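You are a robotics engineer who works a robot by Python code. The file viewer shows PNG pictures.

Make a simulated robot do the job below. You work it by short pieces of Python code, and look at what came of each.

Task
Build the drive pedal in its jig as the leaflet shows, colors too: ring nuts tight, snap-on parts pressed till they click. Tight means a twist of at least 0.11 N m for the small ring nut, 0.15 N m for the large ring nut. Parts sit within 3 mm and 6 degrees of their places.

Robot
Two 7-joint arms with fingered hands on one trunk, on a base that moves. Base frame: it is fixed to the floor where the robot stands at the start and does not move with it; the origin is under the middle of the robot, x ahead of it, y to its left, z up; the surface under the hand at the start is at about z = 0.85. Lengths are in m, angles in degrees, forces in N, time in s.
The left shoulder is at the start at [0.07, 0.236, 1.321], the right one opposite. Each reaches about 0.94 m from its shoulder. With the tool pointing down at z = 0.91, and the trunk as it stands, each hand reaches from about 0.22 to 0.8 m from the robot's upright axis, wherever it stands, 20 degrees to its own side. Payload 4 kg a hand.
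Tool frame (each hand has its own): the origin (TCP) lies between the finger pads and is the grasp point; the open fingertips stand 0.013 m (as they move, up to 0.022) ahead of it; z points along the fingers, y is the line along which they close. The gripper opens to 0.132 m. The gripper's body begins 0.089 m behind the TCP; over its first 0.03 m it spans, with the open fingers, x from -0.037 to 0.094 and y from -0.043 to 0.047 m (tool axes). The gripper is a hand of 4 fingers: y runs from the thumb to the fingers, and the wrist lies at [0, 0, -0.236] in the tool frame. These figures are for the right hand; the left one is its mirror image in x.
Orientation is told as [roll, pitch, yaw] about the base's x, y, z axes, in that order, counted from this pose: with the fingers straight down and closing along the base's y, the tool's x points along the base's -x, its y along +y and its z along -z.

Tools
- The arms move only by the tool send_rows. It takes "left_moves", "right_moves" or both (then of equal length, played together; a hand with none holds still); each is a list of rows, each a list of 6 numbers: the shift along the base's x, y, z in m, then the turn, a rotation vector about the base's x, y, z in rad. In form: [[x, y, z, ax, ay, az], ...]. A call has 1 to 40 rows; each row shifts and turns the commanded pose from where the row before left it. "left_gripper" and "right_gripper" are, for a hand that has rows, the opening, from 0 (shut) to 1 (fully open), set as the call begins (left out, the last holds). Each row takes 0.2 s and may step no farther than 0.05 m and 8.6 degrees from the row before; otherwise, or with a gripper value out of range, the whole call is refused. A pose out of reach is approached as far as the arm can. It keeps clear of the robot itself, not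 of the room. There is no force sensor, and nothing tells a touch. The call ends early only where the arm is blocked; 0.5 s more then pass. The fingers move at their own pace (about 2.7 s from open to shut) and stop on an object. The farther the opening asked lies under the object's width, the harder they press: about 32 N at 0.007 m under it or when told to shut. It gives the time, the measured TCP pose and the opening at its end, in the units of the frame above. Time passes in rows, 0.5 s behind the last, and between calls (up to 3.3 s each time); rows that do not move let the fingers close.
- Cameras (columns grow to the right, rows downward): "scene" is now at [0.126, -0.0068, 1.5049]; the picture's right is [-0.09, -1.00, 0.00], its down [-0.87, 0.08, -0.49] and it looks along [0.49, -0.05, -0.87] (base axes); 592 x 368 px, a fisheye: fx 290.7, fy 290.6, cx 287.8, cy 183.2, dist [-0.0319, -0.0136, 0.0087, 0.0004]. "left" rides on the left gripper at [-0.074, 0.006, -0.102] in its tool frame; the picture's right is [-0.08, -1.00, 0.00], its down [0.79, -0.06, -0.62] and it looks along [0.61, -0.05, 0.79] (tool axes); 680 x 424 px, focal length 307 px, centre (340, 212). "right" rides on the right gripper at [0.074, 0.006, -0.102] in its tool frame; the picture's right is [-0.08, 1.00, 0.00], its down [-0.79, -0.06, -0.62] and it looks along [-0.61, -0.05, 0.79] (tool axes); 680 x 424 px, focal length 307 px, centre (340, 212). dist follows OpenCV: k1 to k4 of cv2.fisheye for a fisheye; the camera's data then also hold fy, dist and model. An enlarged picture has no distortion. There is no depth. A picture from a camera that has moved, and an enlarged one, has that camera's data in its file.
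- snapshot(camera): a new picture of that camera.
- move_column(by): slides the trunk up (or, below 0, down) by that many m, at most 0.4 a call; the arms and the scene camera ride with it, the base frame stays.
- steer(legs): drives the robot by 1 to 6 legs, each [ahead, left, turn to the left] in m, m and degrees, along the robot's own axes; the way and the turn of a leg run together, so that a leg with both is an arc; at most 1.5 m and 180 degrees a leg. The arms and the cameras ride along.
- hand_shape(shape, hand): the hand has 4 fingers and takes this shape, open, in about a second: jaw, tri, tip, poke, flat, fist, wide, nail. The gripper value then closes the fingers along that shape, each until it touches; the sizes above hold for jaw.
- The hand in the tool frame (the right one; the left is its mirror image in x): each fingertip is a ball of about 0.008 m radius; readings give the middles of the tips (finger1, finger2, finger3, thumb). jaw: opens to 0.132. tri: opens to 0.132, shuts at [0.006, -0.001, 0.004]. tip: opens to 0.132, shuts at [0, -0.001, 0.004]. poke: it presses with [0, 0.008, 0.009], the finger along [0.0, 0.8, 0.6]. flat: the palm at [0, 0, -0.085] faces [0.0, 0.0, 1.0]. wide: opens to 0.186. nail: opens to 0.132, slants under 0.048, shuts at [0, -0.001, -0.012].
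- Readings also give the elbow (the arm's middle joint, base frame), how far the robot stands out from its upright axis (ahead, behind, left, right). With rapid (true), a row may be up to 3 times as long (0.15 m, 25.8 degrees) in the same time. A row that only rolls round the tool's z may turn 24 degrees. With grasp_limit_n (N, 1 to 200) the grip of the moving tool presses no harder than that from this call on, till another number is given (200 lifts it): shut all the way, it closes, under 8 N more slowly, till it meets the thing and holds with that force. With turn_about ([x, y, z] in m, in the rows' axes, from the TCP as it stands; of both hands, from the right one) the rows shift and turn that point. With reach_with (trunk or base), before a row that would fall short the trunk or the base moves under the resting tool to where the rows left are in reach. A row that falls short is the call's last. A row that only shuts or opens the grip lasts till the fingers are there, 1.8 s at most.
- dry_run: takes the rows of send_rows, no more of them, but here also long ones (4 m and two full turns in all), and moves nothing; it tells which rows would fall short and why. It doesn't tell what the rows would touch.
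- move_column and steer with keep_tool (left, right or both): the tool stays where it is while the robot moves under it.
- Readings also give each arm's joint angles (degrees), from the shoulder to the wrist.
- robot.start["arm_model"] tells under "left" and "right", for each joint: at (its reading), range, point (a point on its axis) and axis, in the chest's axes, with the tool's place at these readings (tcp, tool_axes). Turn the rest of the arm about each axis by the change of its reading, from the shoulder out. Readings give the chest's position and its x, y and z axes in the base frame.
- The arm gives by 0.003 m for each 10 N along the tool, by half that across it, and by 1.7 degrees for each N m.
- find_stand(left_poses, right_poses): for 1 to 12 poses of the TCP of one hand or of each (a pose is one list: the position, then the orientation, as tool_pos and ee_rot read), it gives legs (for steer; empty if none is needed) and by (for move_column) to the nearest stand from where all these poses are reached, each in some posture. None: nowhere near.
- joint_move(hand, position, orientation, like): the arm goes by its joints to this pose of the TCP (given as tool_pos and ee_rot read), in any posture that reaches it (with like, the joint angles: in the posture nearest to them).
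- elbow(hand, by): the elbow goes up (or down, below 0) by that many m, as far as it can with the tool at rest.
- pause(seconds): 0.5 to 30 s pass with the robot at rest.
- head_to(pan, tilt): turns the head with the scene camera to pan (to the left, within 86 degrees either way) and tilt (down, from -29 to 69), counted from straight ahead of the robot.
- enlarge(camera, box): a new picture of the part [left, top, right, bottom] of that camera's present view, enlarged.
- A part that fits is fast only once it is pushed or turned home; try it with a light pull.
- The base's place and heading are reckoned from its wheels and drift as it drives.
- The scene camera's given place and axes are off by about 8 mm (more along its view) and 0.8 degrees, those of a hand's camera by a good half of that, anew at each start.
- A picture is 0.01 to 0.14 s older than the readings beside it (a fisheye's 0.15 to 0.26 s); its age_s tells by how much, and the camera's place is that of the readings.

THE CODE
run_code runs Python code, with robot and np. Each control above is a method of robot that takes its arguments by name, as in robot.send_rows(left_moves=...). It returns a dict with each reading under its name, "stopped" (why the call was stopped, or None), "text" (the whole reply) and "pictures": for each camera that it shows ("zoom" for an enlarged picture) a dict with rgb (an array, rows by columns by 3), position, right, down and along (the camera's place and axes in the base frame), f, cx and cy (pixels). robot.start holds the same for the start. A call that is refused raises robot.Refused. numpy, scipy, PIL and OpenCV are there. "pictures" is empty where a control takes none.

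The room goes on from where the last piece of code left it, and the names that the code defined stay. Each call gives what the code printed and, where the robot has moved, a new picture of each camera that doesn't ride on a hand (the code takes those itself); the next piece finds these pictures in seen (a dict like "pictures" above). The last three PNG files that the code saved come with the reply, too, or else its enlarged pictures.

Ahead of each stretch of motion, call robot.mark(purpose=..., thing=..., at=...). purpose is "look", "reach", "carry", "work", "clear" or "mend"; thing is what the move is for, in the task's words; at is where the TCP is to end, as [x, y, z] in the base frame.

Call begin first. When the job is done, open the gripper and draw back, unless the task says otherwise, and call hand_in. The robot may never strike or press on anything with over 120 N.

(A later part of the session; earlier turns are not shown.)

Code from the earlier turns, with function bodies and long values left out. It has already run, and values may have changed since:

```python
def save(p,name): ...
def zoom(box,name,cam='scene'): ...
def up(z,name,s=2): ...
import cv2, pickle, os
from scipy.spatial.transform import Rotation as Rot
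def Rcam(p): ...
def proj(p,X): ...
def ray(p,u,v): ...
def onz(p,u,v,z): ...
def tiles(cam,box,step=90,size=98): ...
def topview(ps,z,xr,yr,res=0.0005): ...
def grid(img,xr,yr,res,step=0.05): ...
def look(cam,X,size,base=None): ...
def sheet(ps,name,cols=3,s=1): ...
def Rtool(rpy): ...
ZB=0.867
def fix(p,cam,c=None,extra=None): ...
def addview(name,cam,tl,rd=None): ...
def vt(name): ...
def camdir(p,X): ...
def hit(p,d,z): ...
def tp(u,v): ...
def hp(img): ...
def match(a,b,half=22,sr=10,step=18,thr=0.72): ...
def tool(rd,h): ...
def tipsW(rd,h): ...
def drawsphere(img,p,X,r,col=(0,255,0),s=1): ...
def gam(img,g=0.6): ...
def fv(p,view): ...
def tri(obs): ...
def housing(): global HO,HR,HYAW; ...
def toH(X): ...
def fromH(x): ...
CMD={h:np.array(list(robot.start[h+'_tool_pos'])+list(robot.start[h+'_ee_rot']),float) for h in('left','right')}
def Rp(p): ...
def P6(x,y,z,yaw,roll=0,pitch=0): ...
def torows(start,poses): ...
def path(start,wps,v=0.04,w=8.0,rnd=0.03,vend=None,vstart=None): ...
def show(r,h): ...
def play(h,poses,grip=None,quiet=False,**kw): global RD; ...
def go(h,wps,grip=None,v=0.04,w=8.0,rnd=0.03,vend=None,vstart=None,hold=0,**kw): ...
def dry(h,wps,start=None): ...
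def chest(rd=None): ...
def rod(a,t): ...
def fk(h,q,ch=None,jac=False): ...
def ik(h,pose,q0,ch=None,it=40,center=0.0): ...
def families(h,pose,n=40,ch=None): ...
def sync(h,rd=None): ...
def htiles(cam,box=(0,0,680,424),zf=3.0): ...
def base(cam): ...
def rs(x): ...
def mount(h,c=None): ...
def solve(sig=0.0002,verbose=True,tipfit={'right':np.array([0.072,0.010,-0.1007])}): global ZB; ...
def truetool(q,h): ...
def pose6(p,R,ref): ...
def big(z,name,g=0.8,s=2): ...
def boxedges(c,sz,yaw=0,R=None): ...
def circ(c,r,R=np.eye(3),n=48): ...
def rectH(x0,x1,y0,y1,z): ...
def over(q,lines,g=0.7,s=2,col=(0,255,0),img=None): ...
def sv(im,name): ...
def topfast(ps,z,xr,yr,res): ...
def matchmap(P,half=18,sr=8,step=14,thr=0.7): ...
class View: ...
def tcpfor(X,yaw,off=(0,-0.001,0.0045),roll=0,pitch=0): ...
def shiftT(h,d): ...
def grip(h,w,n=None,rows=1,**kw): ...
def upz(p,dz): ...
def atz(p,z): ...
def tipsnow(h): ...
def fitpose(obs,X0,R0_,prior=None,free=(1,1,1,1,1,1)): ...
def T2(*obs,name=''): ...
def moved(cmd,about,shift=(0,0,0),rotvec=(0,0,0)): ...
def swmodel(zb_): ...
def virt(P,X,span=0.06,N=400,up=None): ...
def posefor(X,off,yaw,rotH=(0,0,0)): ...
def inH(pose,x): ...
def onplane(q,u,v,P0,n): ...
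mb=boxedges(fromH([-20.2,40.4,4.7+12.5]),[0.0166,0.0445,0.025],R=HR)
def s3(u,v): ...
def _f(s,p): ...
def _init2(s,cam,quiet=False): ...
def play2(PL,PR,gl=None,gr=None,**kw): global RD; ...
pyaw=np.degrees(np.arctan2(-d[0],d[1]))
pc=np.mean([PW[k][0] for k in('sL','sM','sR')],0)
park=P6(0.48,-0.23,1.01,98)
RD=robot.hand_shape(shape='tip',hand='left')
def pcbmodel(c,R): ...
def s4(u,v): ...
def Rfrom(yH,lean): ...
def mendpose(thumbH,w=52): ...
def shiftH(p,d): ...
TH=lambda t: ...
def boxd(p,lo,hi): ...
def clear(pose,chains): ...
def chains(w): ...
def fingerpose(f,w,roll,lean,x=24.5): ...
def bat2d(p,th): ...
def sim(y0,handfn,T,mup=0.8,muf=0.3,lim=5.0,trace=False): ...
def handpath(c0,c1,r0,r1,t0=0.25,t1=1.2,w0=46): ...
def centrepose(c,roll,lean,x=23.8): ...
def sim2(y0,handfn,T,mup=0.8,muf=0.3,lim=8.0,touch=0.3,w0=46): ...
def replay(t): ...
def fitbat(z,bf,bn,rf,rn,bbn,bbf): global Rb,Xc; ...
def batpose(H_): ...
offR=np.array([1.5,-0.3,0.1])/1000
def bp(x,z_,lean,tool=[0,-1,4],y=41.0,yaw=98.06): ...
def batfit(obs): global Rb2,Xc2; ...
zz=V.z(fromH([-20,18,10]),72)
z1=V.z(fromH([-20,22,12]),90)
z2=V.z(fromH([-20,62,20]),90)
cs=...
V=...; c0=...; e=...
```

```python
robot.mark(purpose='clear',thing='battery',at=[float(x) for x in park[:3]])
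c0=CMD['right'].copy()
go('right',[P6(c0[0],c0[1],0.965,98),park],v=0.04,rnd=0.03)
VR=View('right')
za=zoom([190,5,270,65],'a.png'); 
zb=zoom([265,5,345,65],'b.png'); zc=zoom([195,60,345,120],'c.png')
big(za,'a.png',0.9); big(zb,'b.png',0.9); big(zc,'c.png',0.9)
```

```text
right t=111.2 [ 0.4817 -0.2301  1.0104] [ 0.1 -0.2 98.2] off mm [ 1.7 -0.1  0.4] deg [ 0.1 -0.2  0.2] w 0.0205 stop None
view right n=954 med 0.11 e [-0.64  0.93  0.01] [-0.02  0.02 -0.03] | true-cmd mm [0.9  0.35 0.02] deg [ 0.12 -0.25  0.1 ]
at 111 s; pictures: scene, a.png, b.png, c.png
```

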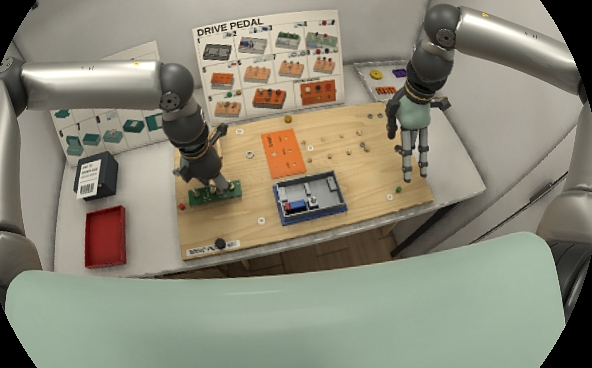

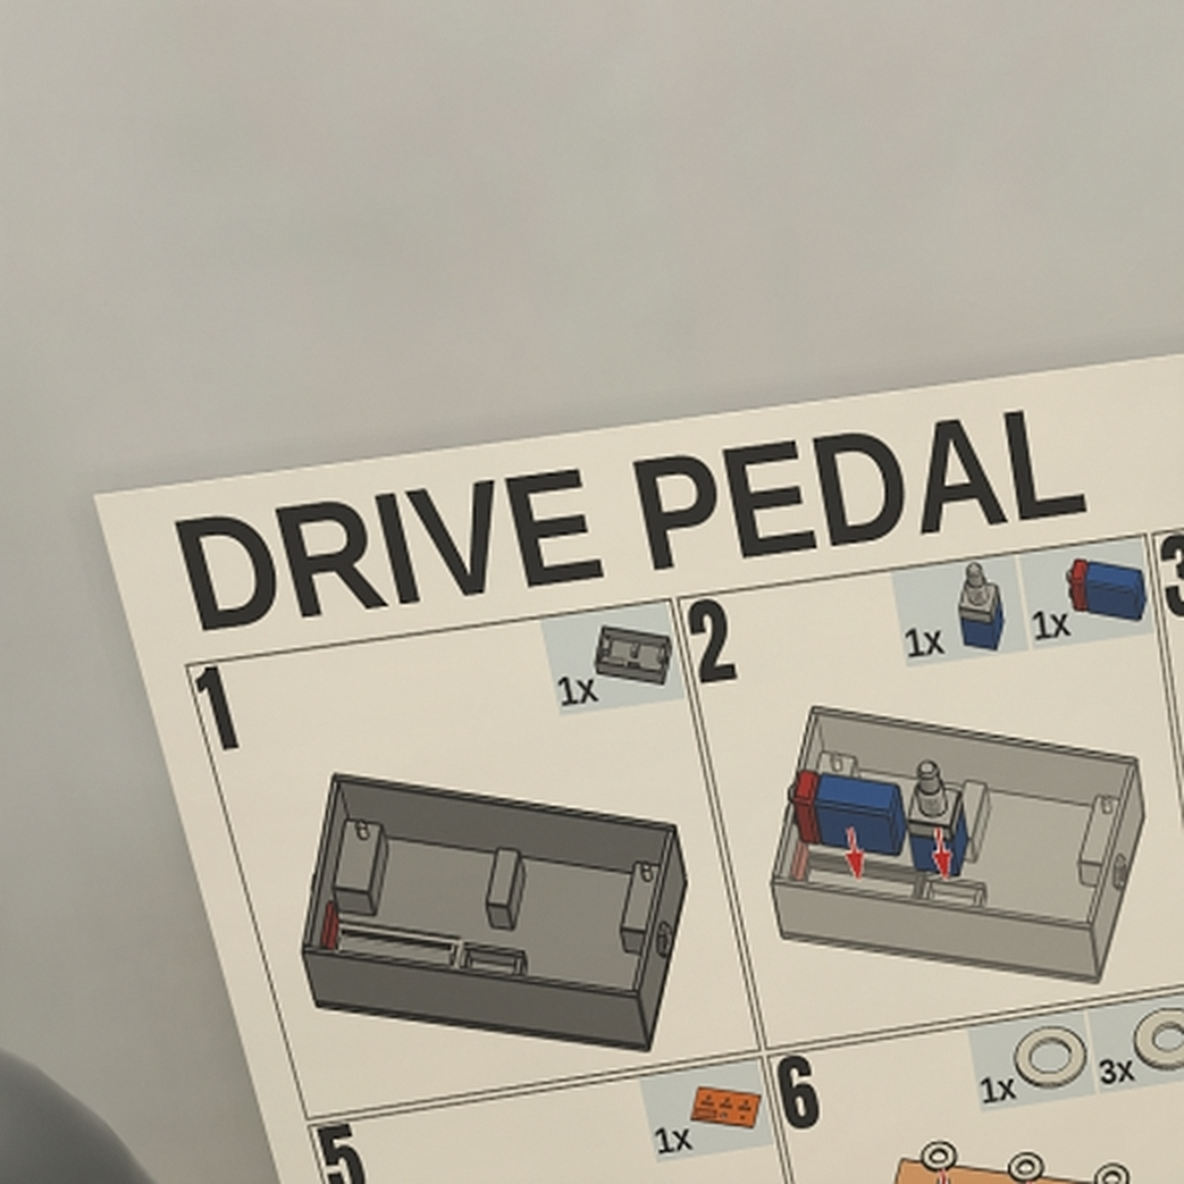

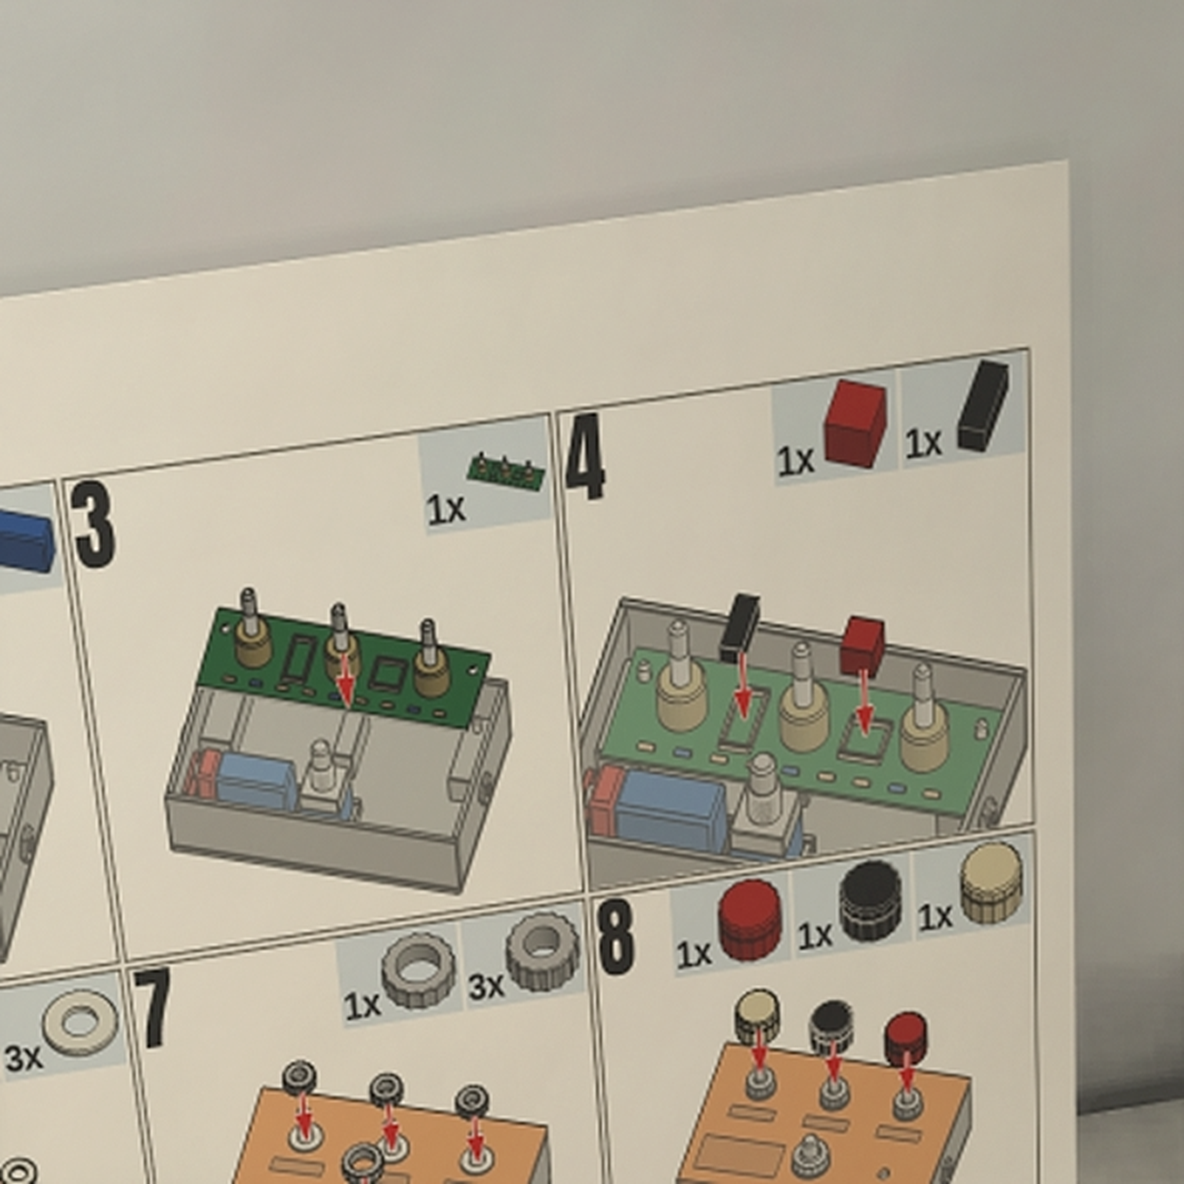

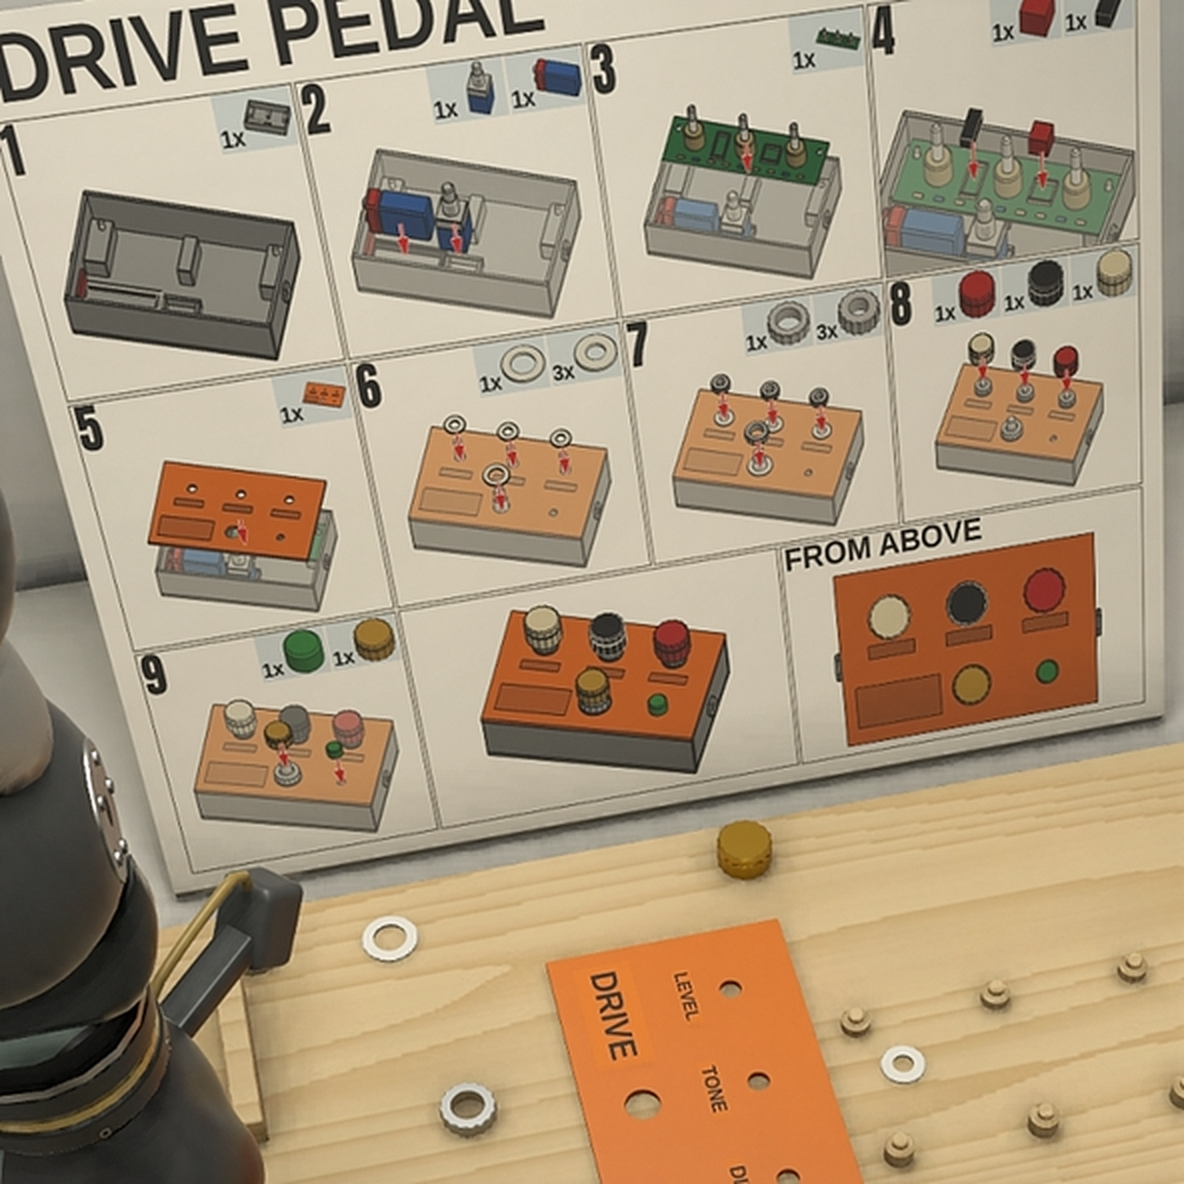

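```python
VL=View('left')
z=VL.z(VL.fromT([0,0,8]),150)
im=cv2.resize(gam(z['rgb'],0.6),None,fx=2,fy=2,interpolation=cv2.INTER_CUBIC)
ft=np.array(RD['left_fingertips'])*1000; print(ft)
drawsphere(im,z,VL.fromT(ft[1]),0.008,s=2); drawsphere(im,z,VL.fromT(ft[3]),0.0093,s=2)
sv(im,'a.png')
z_=VR.z(VR.fromT([0,0,8]),150)
im=cv2.resize(gam(z_['rgb'],0.6),None,fx=2,fy=2,interpolation=cv2.INTER_CUBIC)
ft=np.array(RD['right_fingertips'])*1000; print(ft)
drawsphere(im,z_,VR.fromT(ft[1]),0.008,s=2); drawsphere(im,z_,VR.fromT(ft[3]),0.0093,s=2)
sv(im,'b.png')
```

```text
view left n=258 med 0.07 e [1.9  1.1  1.41] [ 0.    0.01 -0.02] | true-cmd mm [1.54 1.11 0.77] deg [ 0.18 -0.13 -0.11]
[[-22.8  99.5  -9.7]
 [ -0.1  20.4   4.6]
 [ 22.9  99.6  -9.6]
 [  0.4 -22.    3.9]]
[[ 23.1  98.2  -9. ]
 [ -0.8  17.1   4.8]
 [-22.8 102.1 -12.4]
 [ -0.3 -18.5   3.5]]
at 111 s; pictures: a.png, b.png
```

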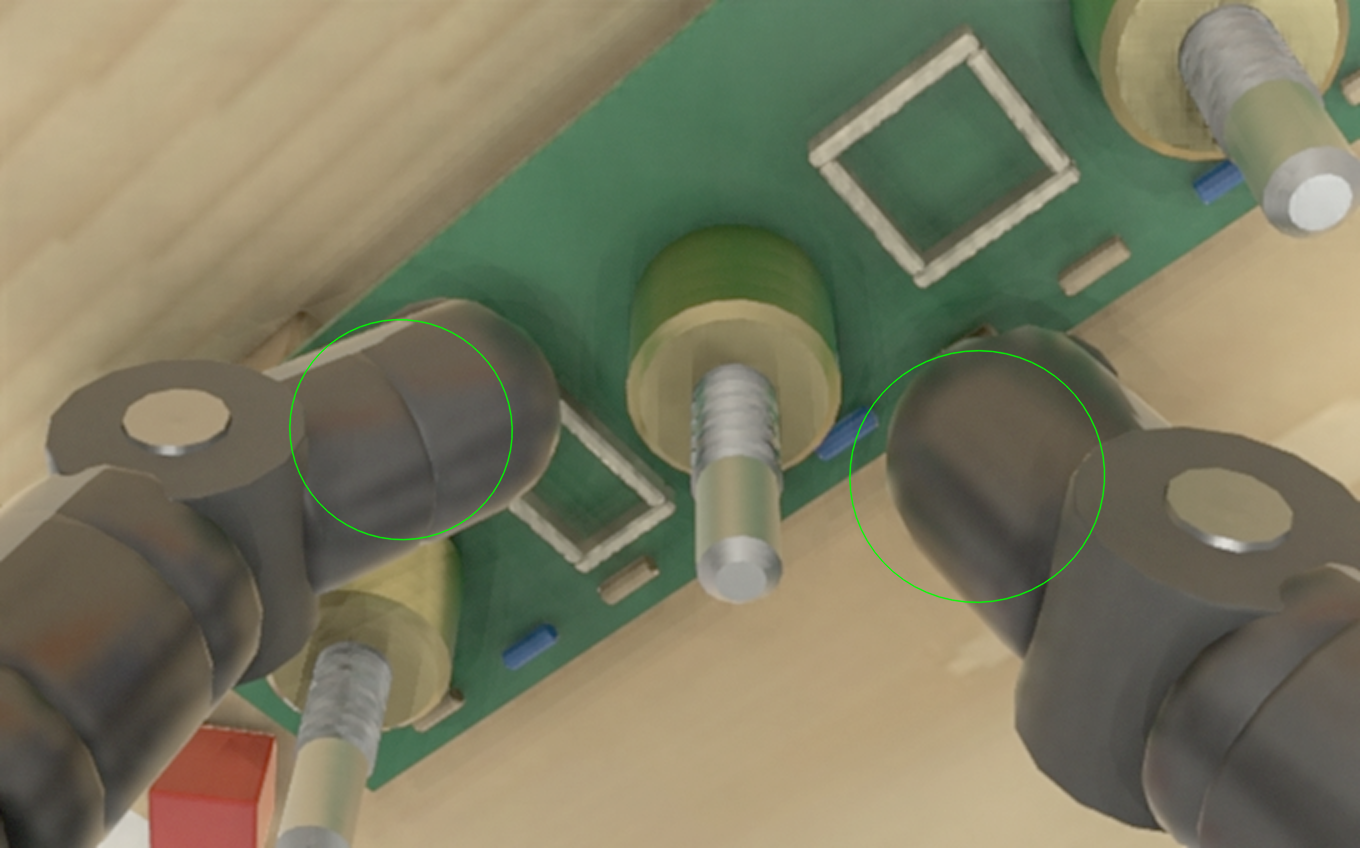

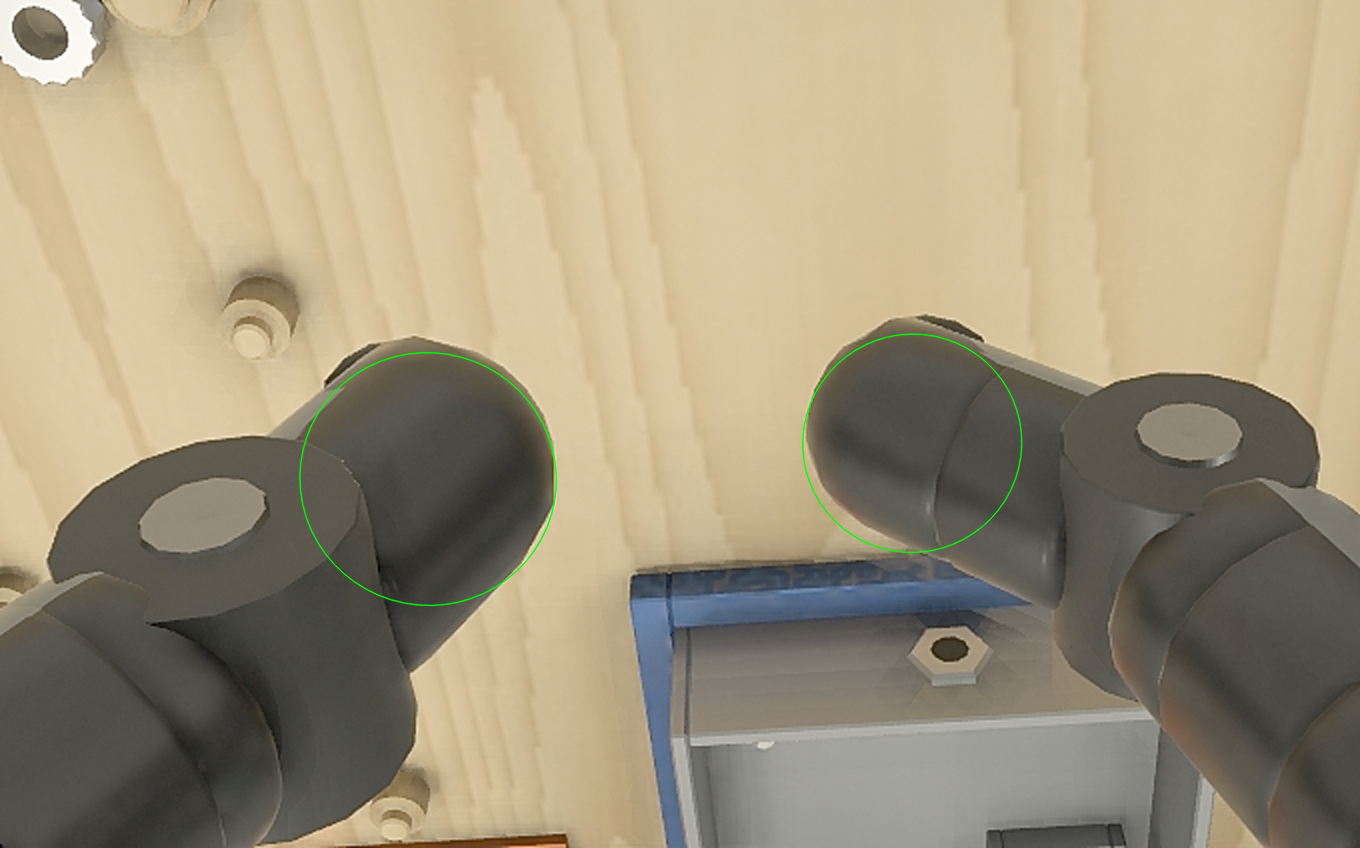

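```python
TIPFIX={'left':np.array([-0.2,-2.8,0.2])/1000,'right':np.zeros(3)}
def truetool(q,h):
    mp,mR=mount(h); R=Rcam(q)@mR.T; return q['position']-R@mp+R@TIPFIX[h],R
VL=View('left')
Rp_=Rot.from_euler('z',pyaw,degrees=True).as_matrix()
pc2=np.array(pc)+[-0.0016,-0.0014,0]
z=VL.z(pc2+[0,0,0.01],330)
sv(over(z,pcbmodel(pc2,Rp_)),'a.png')
z2=VR.z(pc2+[0,0,0.01],110); sv(over(z2,pcbmodel(pc2,Rp_)),'b.png')
print(VL.toT(pc2+[0,0,0.0225]))
```

```text
view left n=268 med 0.08 e [1.91 1.07 1.4 ] [ 0.01  0.01 -0.02] | true-cmd mm [ 0.02 -1.27  0.56] deg [ 0.18 -0.12 -0.11]
[ 2.0699 -1.4784  6.0494]
at 111 s; pictures: a.png, b.png
```

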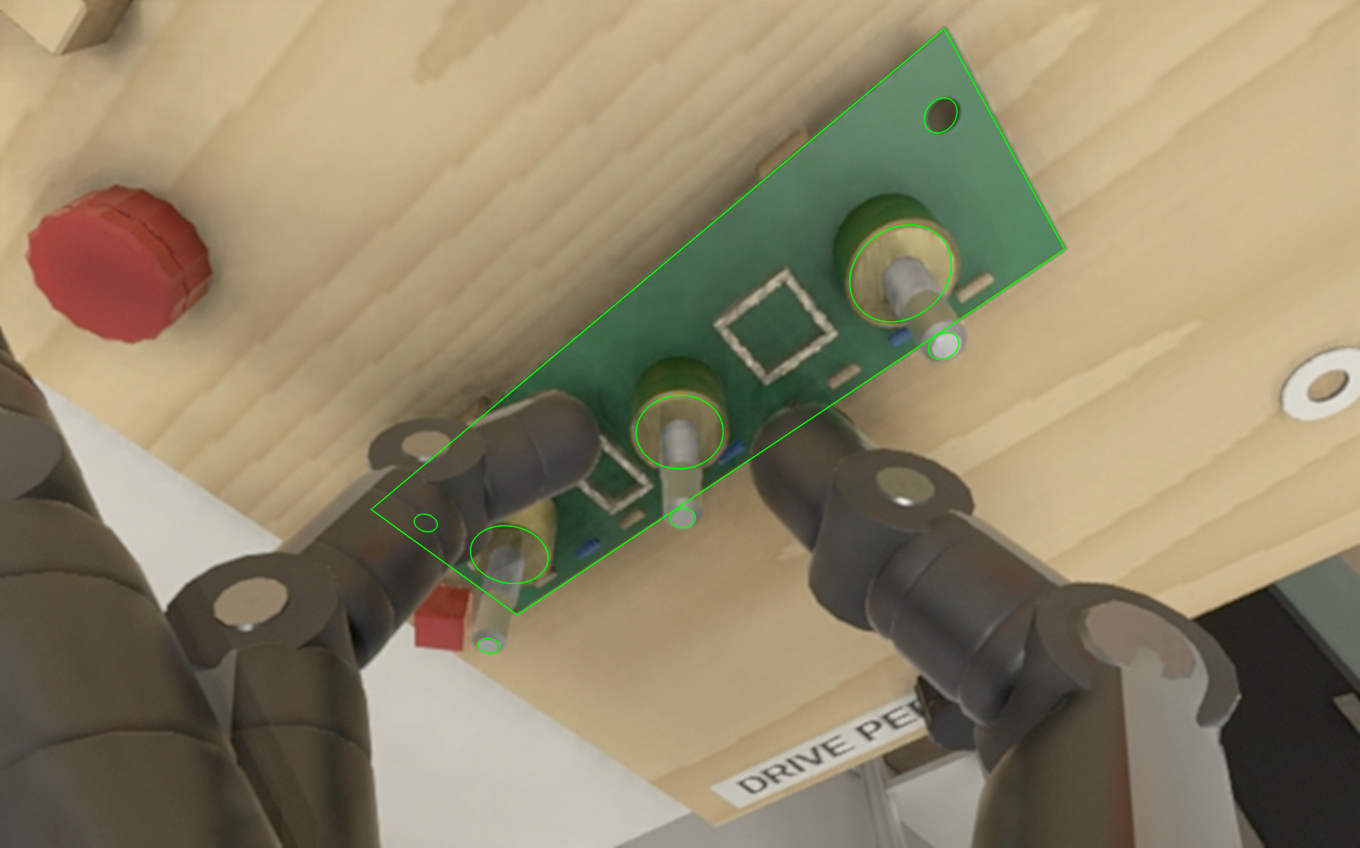

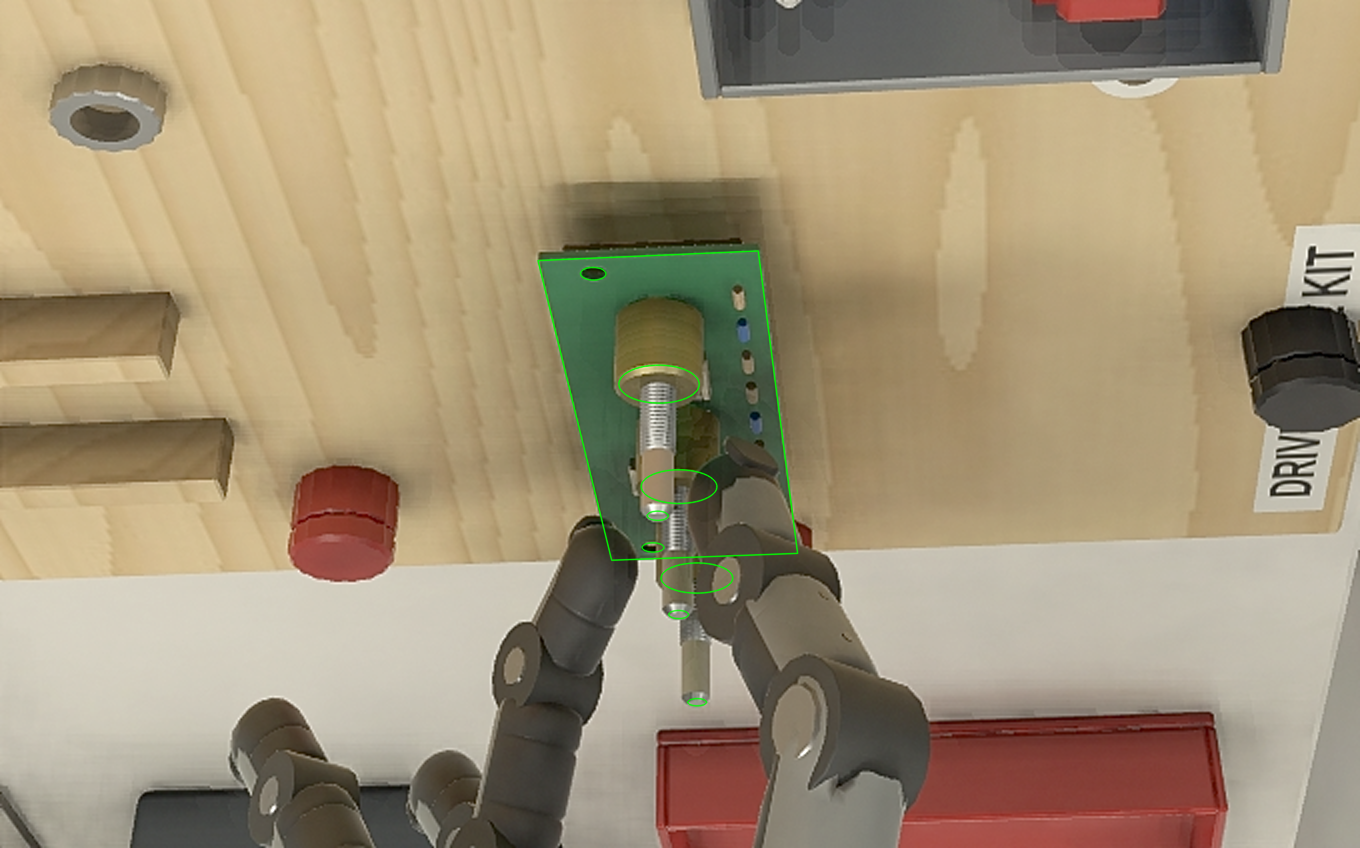

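```python
t=shiftT('left',[2.07,-0.5,1.8]); print(t,CMD['left'])
robot.mark(purpose='reach',thing='circuit board',at=[float(x) for x in t[:3]])
play('left',[t],quiet=True)
grip('left',0.0,20)
VL=View('left')
z=VL.z(pc2+[0,0,0.01],330)
sv(over(z,pcbmodel(pc2,Rp_)),'a.png'); print(VL.toT(pc2+[0,0,0.0225]), RD['left_fingertips'])
```

```text
[  0.4544   0.1947   0.9117   0.       0.     -36.7308] [  0.4563   0.1939   0.9135   0.       0.     -36.7308]
left t=113.4 [0.4531 0.1946 0.9133] [  0.5  -0.2 -36.8] off mm [-1.3 -0.1  1.6] deg [ 0.5 -0.2 -0.1] w 0.0044 stop None
  tips [-0.0006, 0.0087, 0.0052] [0.0001, -0.0109, 0.0029]
view left n=269 med 0.07 e [2.21 1.78 0.63] [-0.02 -0.03 -0.03] | true-cmd mm [ 0.79 -1.1   1.9 ] deg [ 0.45 -0.16 -0.07]
[ 0.5155 -1.5919  5.5895] [[-0.0226, 0.0919, -0.0038], [-0.0006, 0.0087, 0.0052], [0.0221, 0.092, -0.0042], [0.0001, -0.0109, 0.0029]]
at 113 s; pictures: scene, a.png
```

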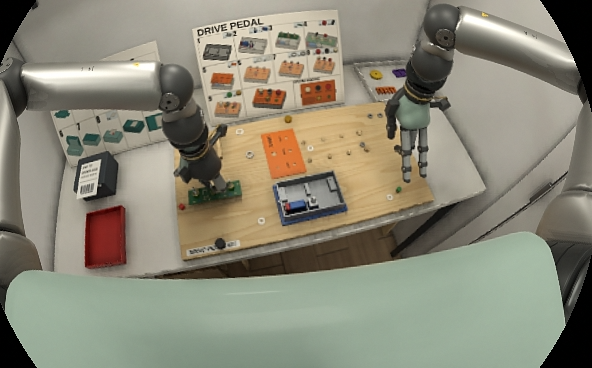

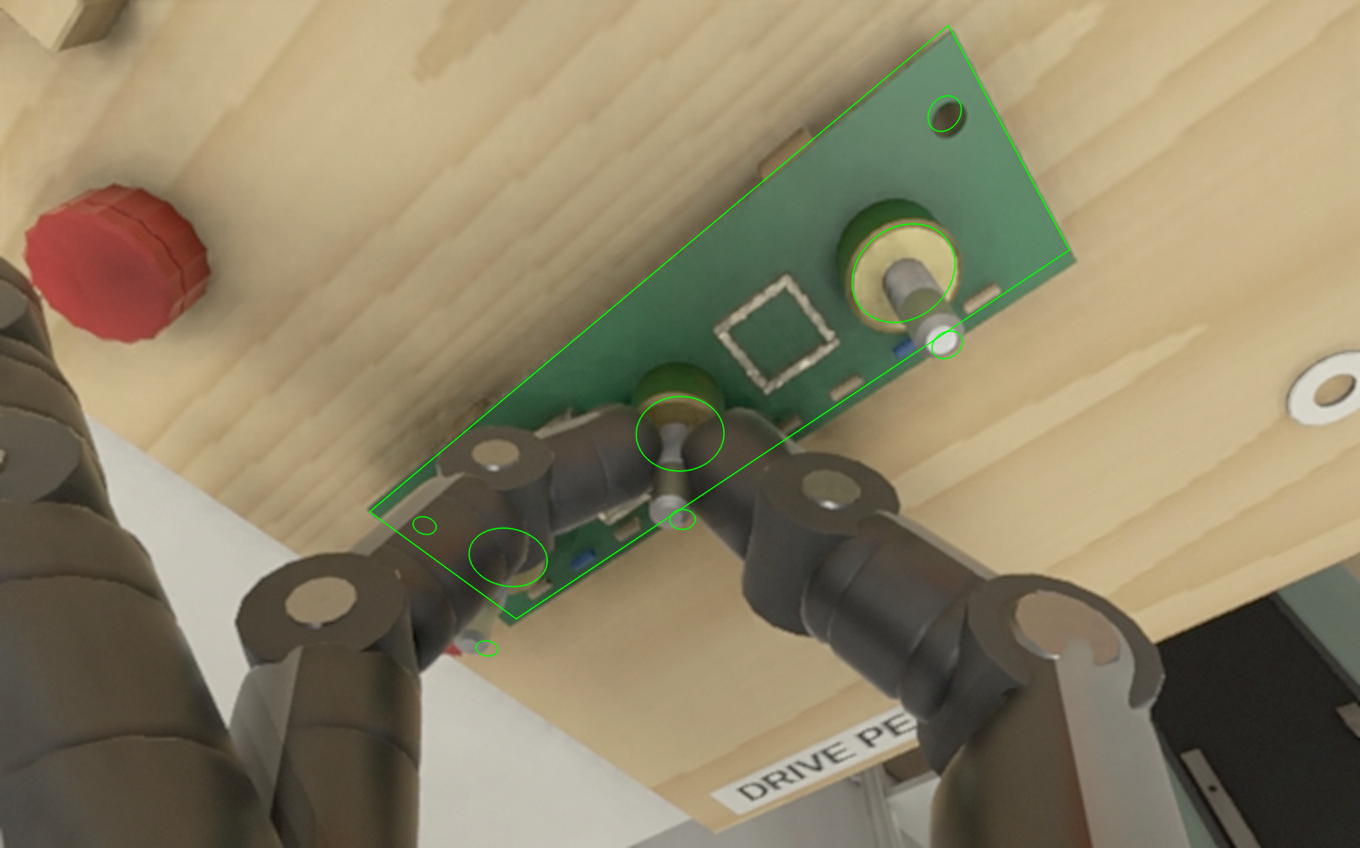

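```python
c0=CMD['left'].copy()
e=posefor(fromH([19.3,0,68]),[0.5,-1.3,4.5],HYAW-45)
# take out about 3 degrees of the tilt on the way
e=moved(e,fromH([19.3,0,68]),rotvec=Rtool(e[3:])[:,0]*-3.0); print(np.round(Rtool(e[3:])[:,2]@HR,3), np.round(Rtool(e[3:])[:,1]@HR,3))
```

```text
[ 0.037  0.037 -0.999] [0.706 0.706 0.052]
at 113 s; pictures: none, as the robot has not moved
```

```python
robot.mark(purpose='carry',thing='circuit board',at=[float(x) for x in e[:3]])
up1=atz(c0,0.955); m=atz(e,0.955)
go('left',[up1,m,e],v=0.03,rnd=0.02,vstart=0.008,vend=0.008)
VL=View('left'); VR=View('right')
Xp=VL.fromT([0.5,-1.3,27.0]); Rpc=HR.copy()
z=VL.z(Xp,330); sv(over(z,pcbmodel(Xp,Rpc)),'a.png')
z2=VR.z(Xp,130); sv(over(z2,pcbmodel(Xp,Rpc)),'b.png'); print(toH(Xp))
```

```text
left t=116.3 [ 0.442  -0.0353  0.9431] [  2.8  -0.1 -36.6] off mm [-1.9 -2.2  0.4] deg [-0.2 -0.1  0.3] w 0.0041 stop None
view left n=120 med 0.07 e [1.43 1.58 0.55] [0.04 0.14 0.09] | true-cmd mm [-1.11 -1.25 -0.09] deg [-0.15  0.08  0.22]
view right n=720 med 0.11 e [-0.01  1.91  0.71] [-0.06  0.    0.04] | true-cmd mm [ 0.92  1.16 -0.05] deg [ 0.13 -0.27  0.1 ]
[18.7807 -0.2735 45.4434]
at 116 s; pictures: scene, a.png, b.png
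```

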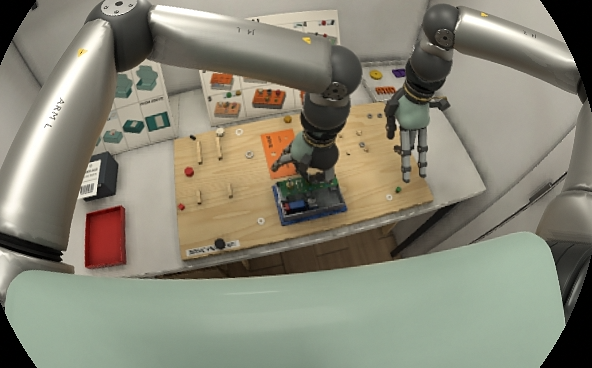

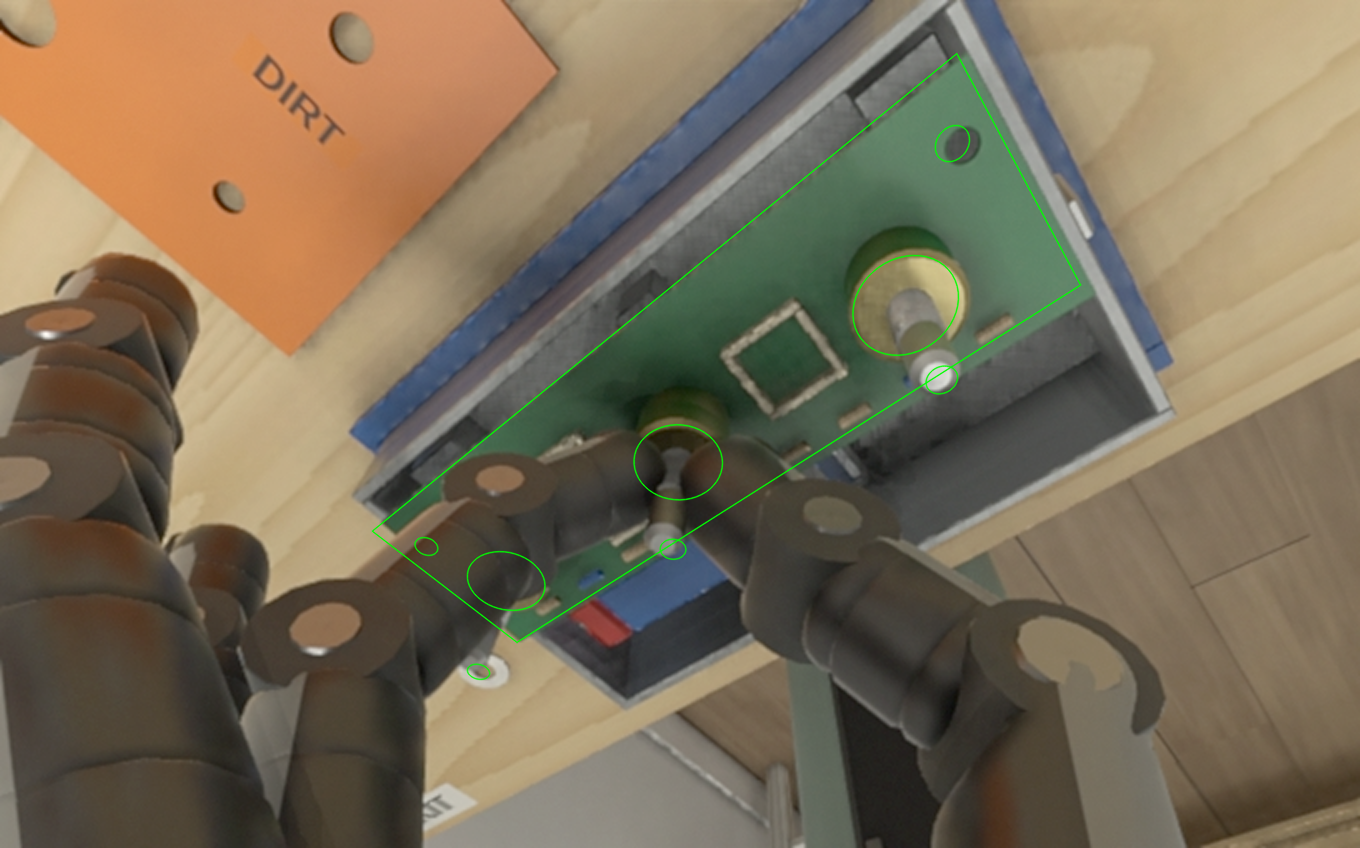

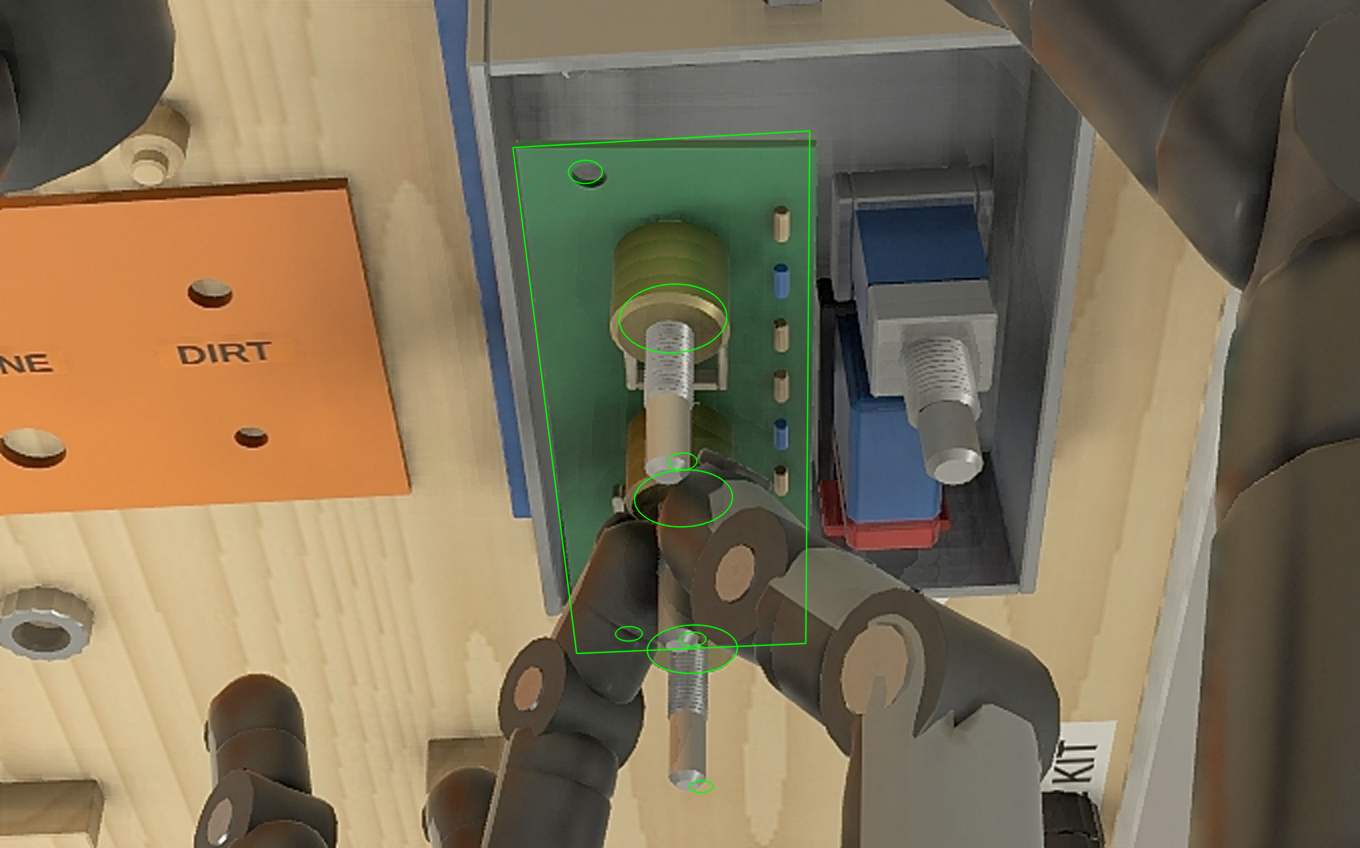

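```python
za=VL.z(Xp+HR@np.array([0,-48,10])/1000,170); zb=VR.z(Xp+HR@np.array([0,-45,12])/1000,72); zc=VL.z(Xp+HR@np.array([-5,25,15])/1000,130)
big(za,'a.png',0.7); big(zb,'b.png',0.7); big(zc,'c.png',0.7)
```

```text
at 116 s; pictures: a.png, b.png, c.png
```

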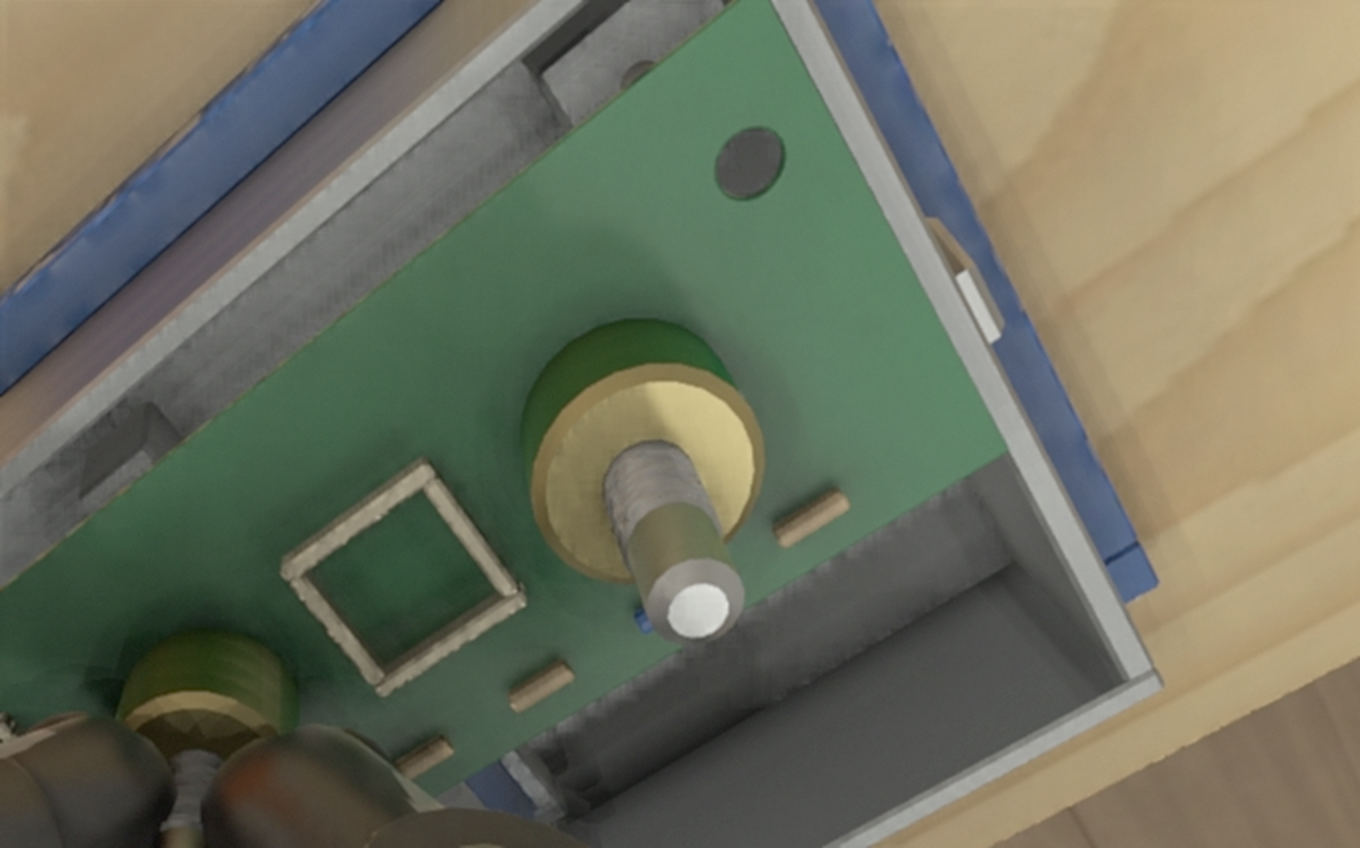

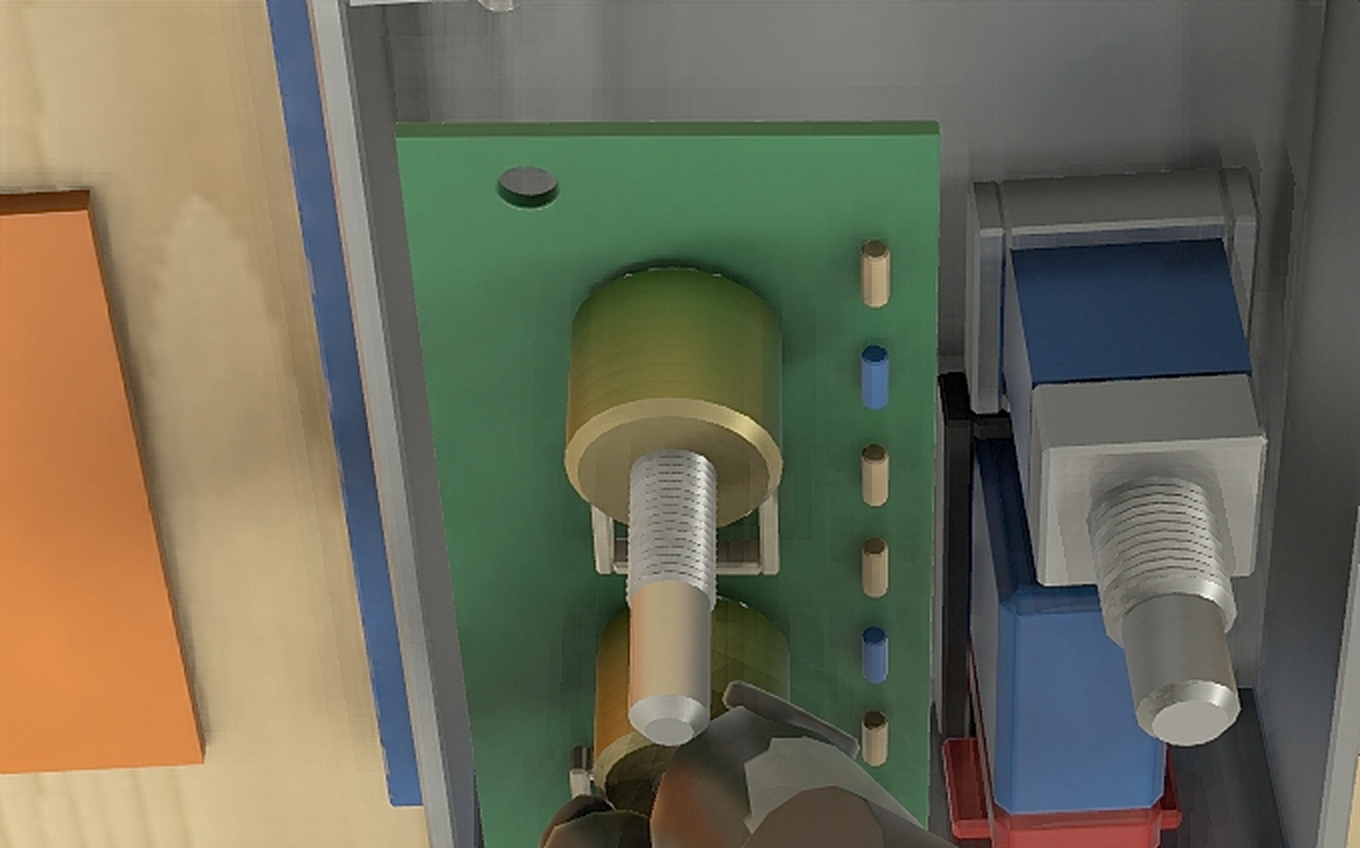

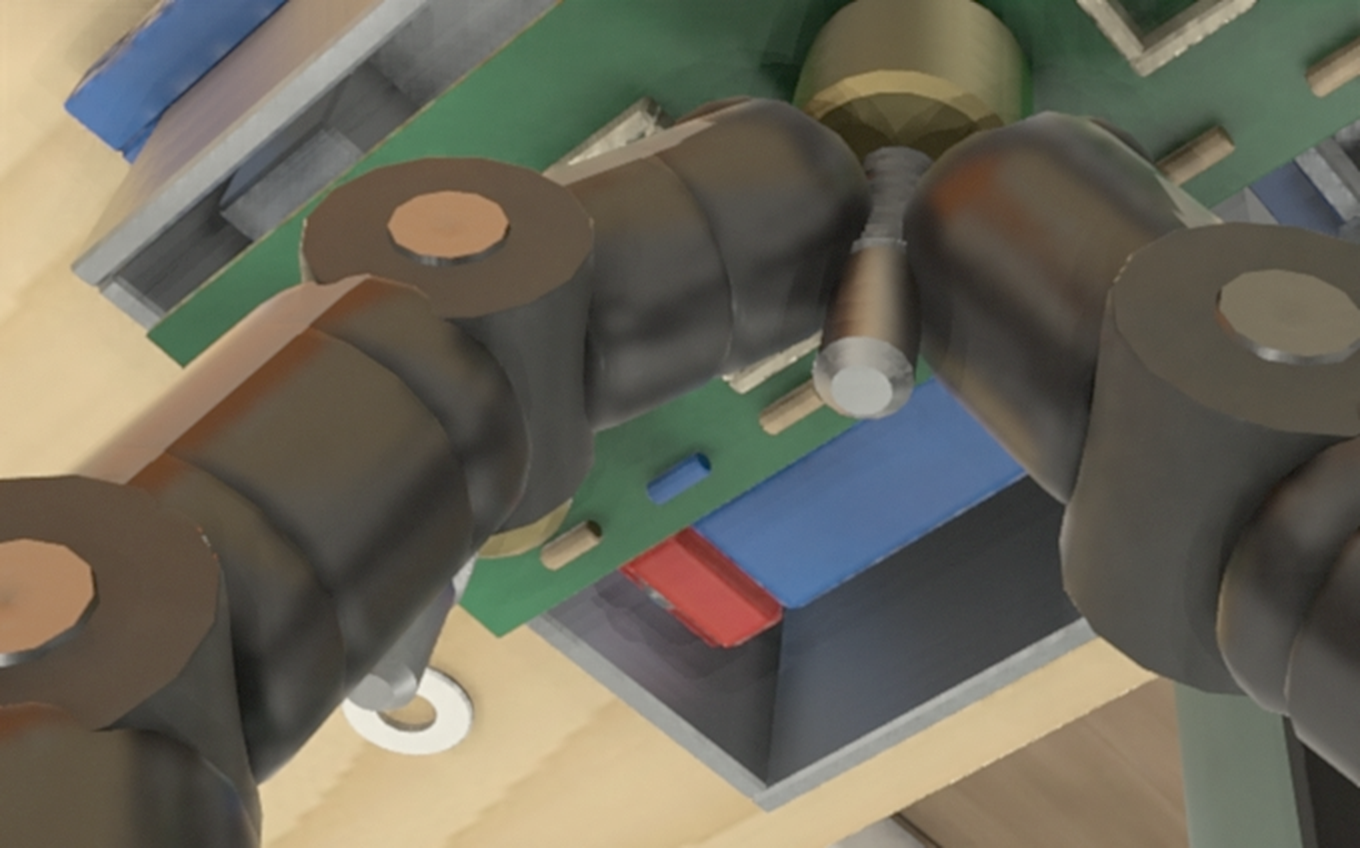

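```python
obs=[(za,750,163,(11.1,-60.6,0)),(za,1008,451,(-20.6,-66.4,0)),(za,698,610,(0,-43.7,36.9)),(zc,862,391,(0,0,36.9)),(zc,500,637,(-20.6,66.4,0)),(zc,372,692,(0,43.7,36.9)),(zc,149,336,(20.9,66.4,0)),
     (zb,528,188,(11.1,-60.6,0)),(zb,398,138,(20.9,-66.4,0)),(zb,940,135,(-20.6,-66.4,0)),(zb,669,731,(0,-43.7,36.9)),(z2,686,783,(0,43.7,36.9))]
Xp,Rpc=fitpose(obs,Xp,Rpc)
print(toH(Xp),Rot.from_matrix(HR.T@Rpc).as_rotvec(degrees=True),VL.toT(Xp))
for y in(60.6,-60.6): print(toH(Xp+Rpc@np.array([11.1,y,0])/1000))
```

```text
fit resid mm [ 0.02  0.02  0.11 -0.01 -0.06  0.03 -0.03 -0.14  0.05  0.14 -0.08 -0.14 -0.16 -0.12  0.01 -0.02 -0.1   0.01 -0.02  0.15  0.1  -0.15  0.28  0.05]
[18.2686 -1.1473 46.0981] [-1.6953  4.0241 -0.1231] [ 0.2488 -2.2472 26.2971]
[29.4084 59.3907 43.5237]
[ 29.2741 -61.756   47.1155]
at 116 s; pictures: none, as the robot has not moved
```

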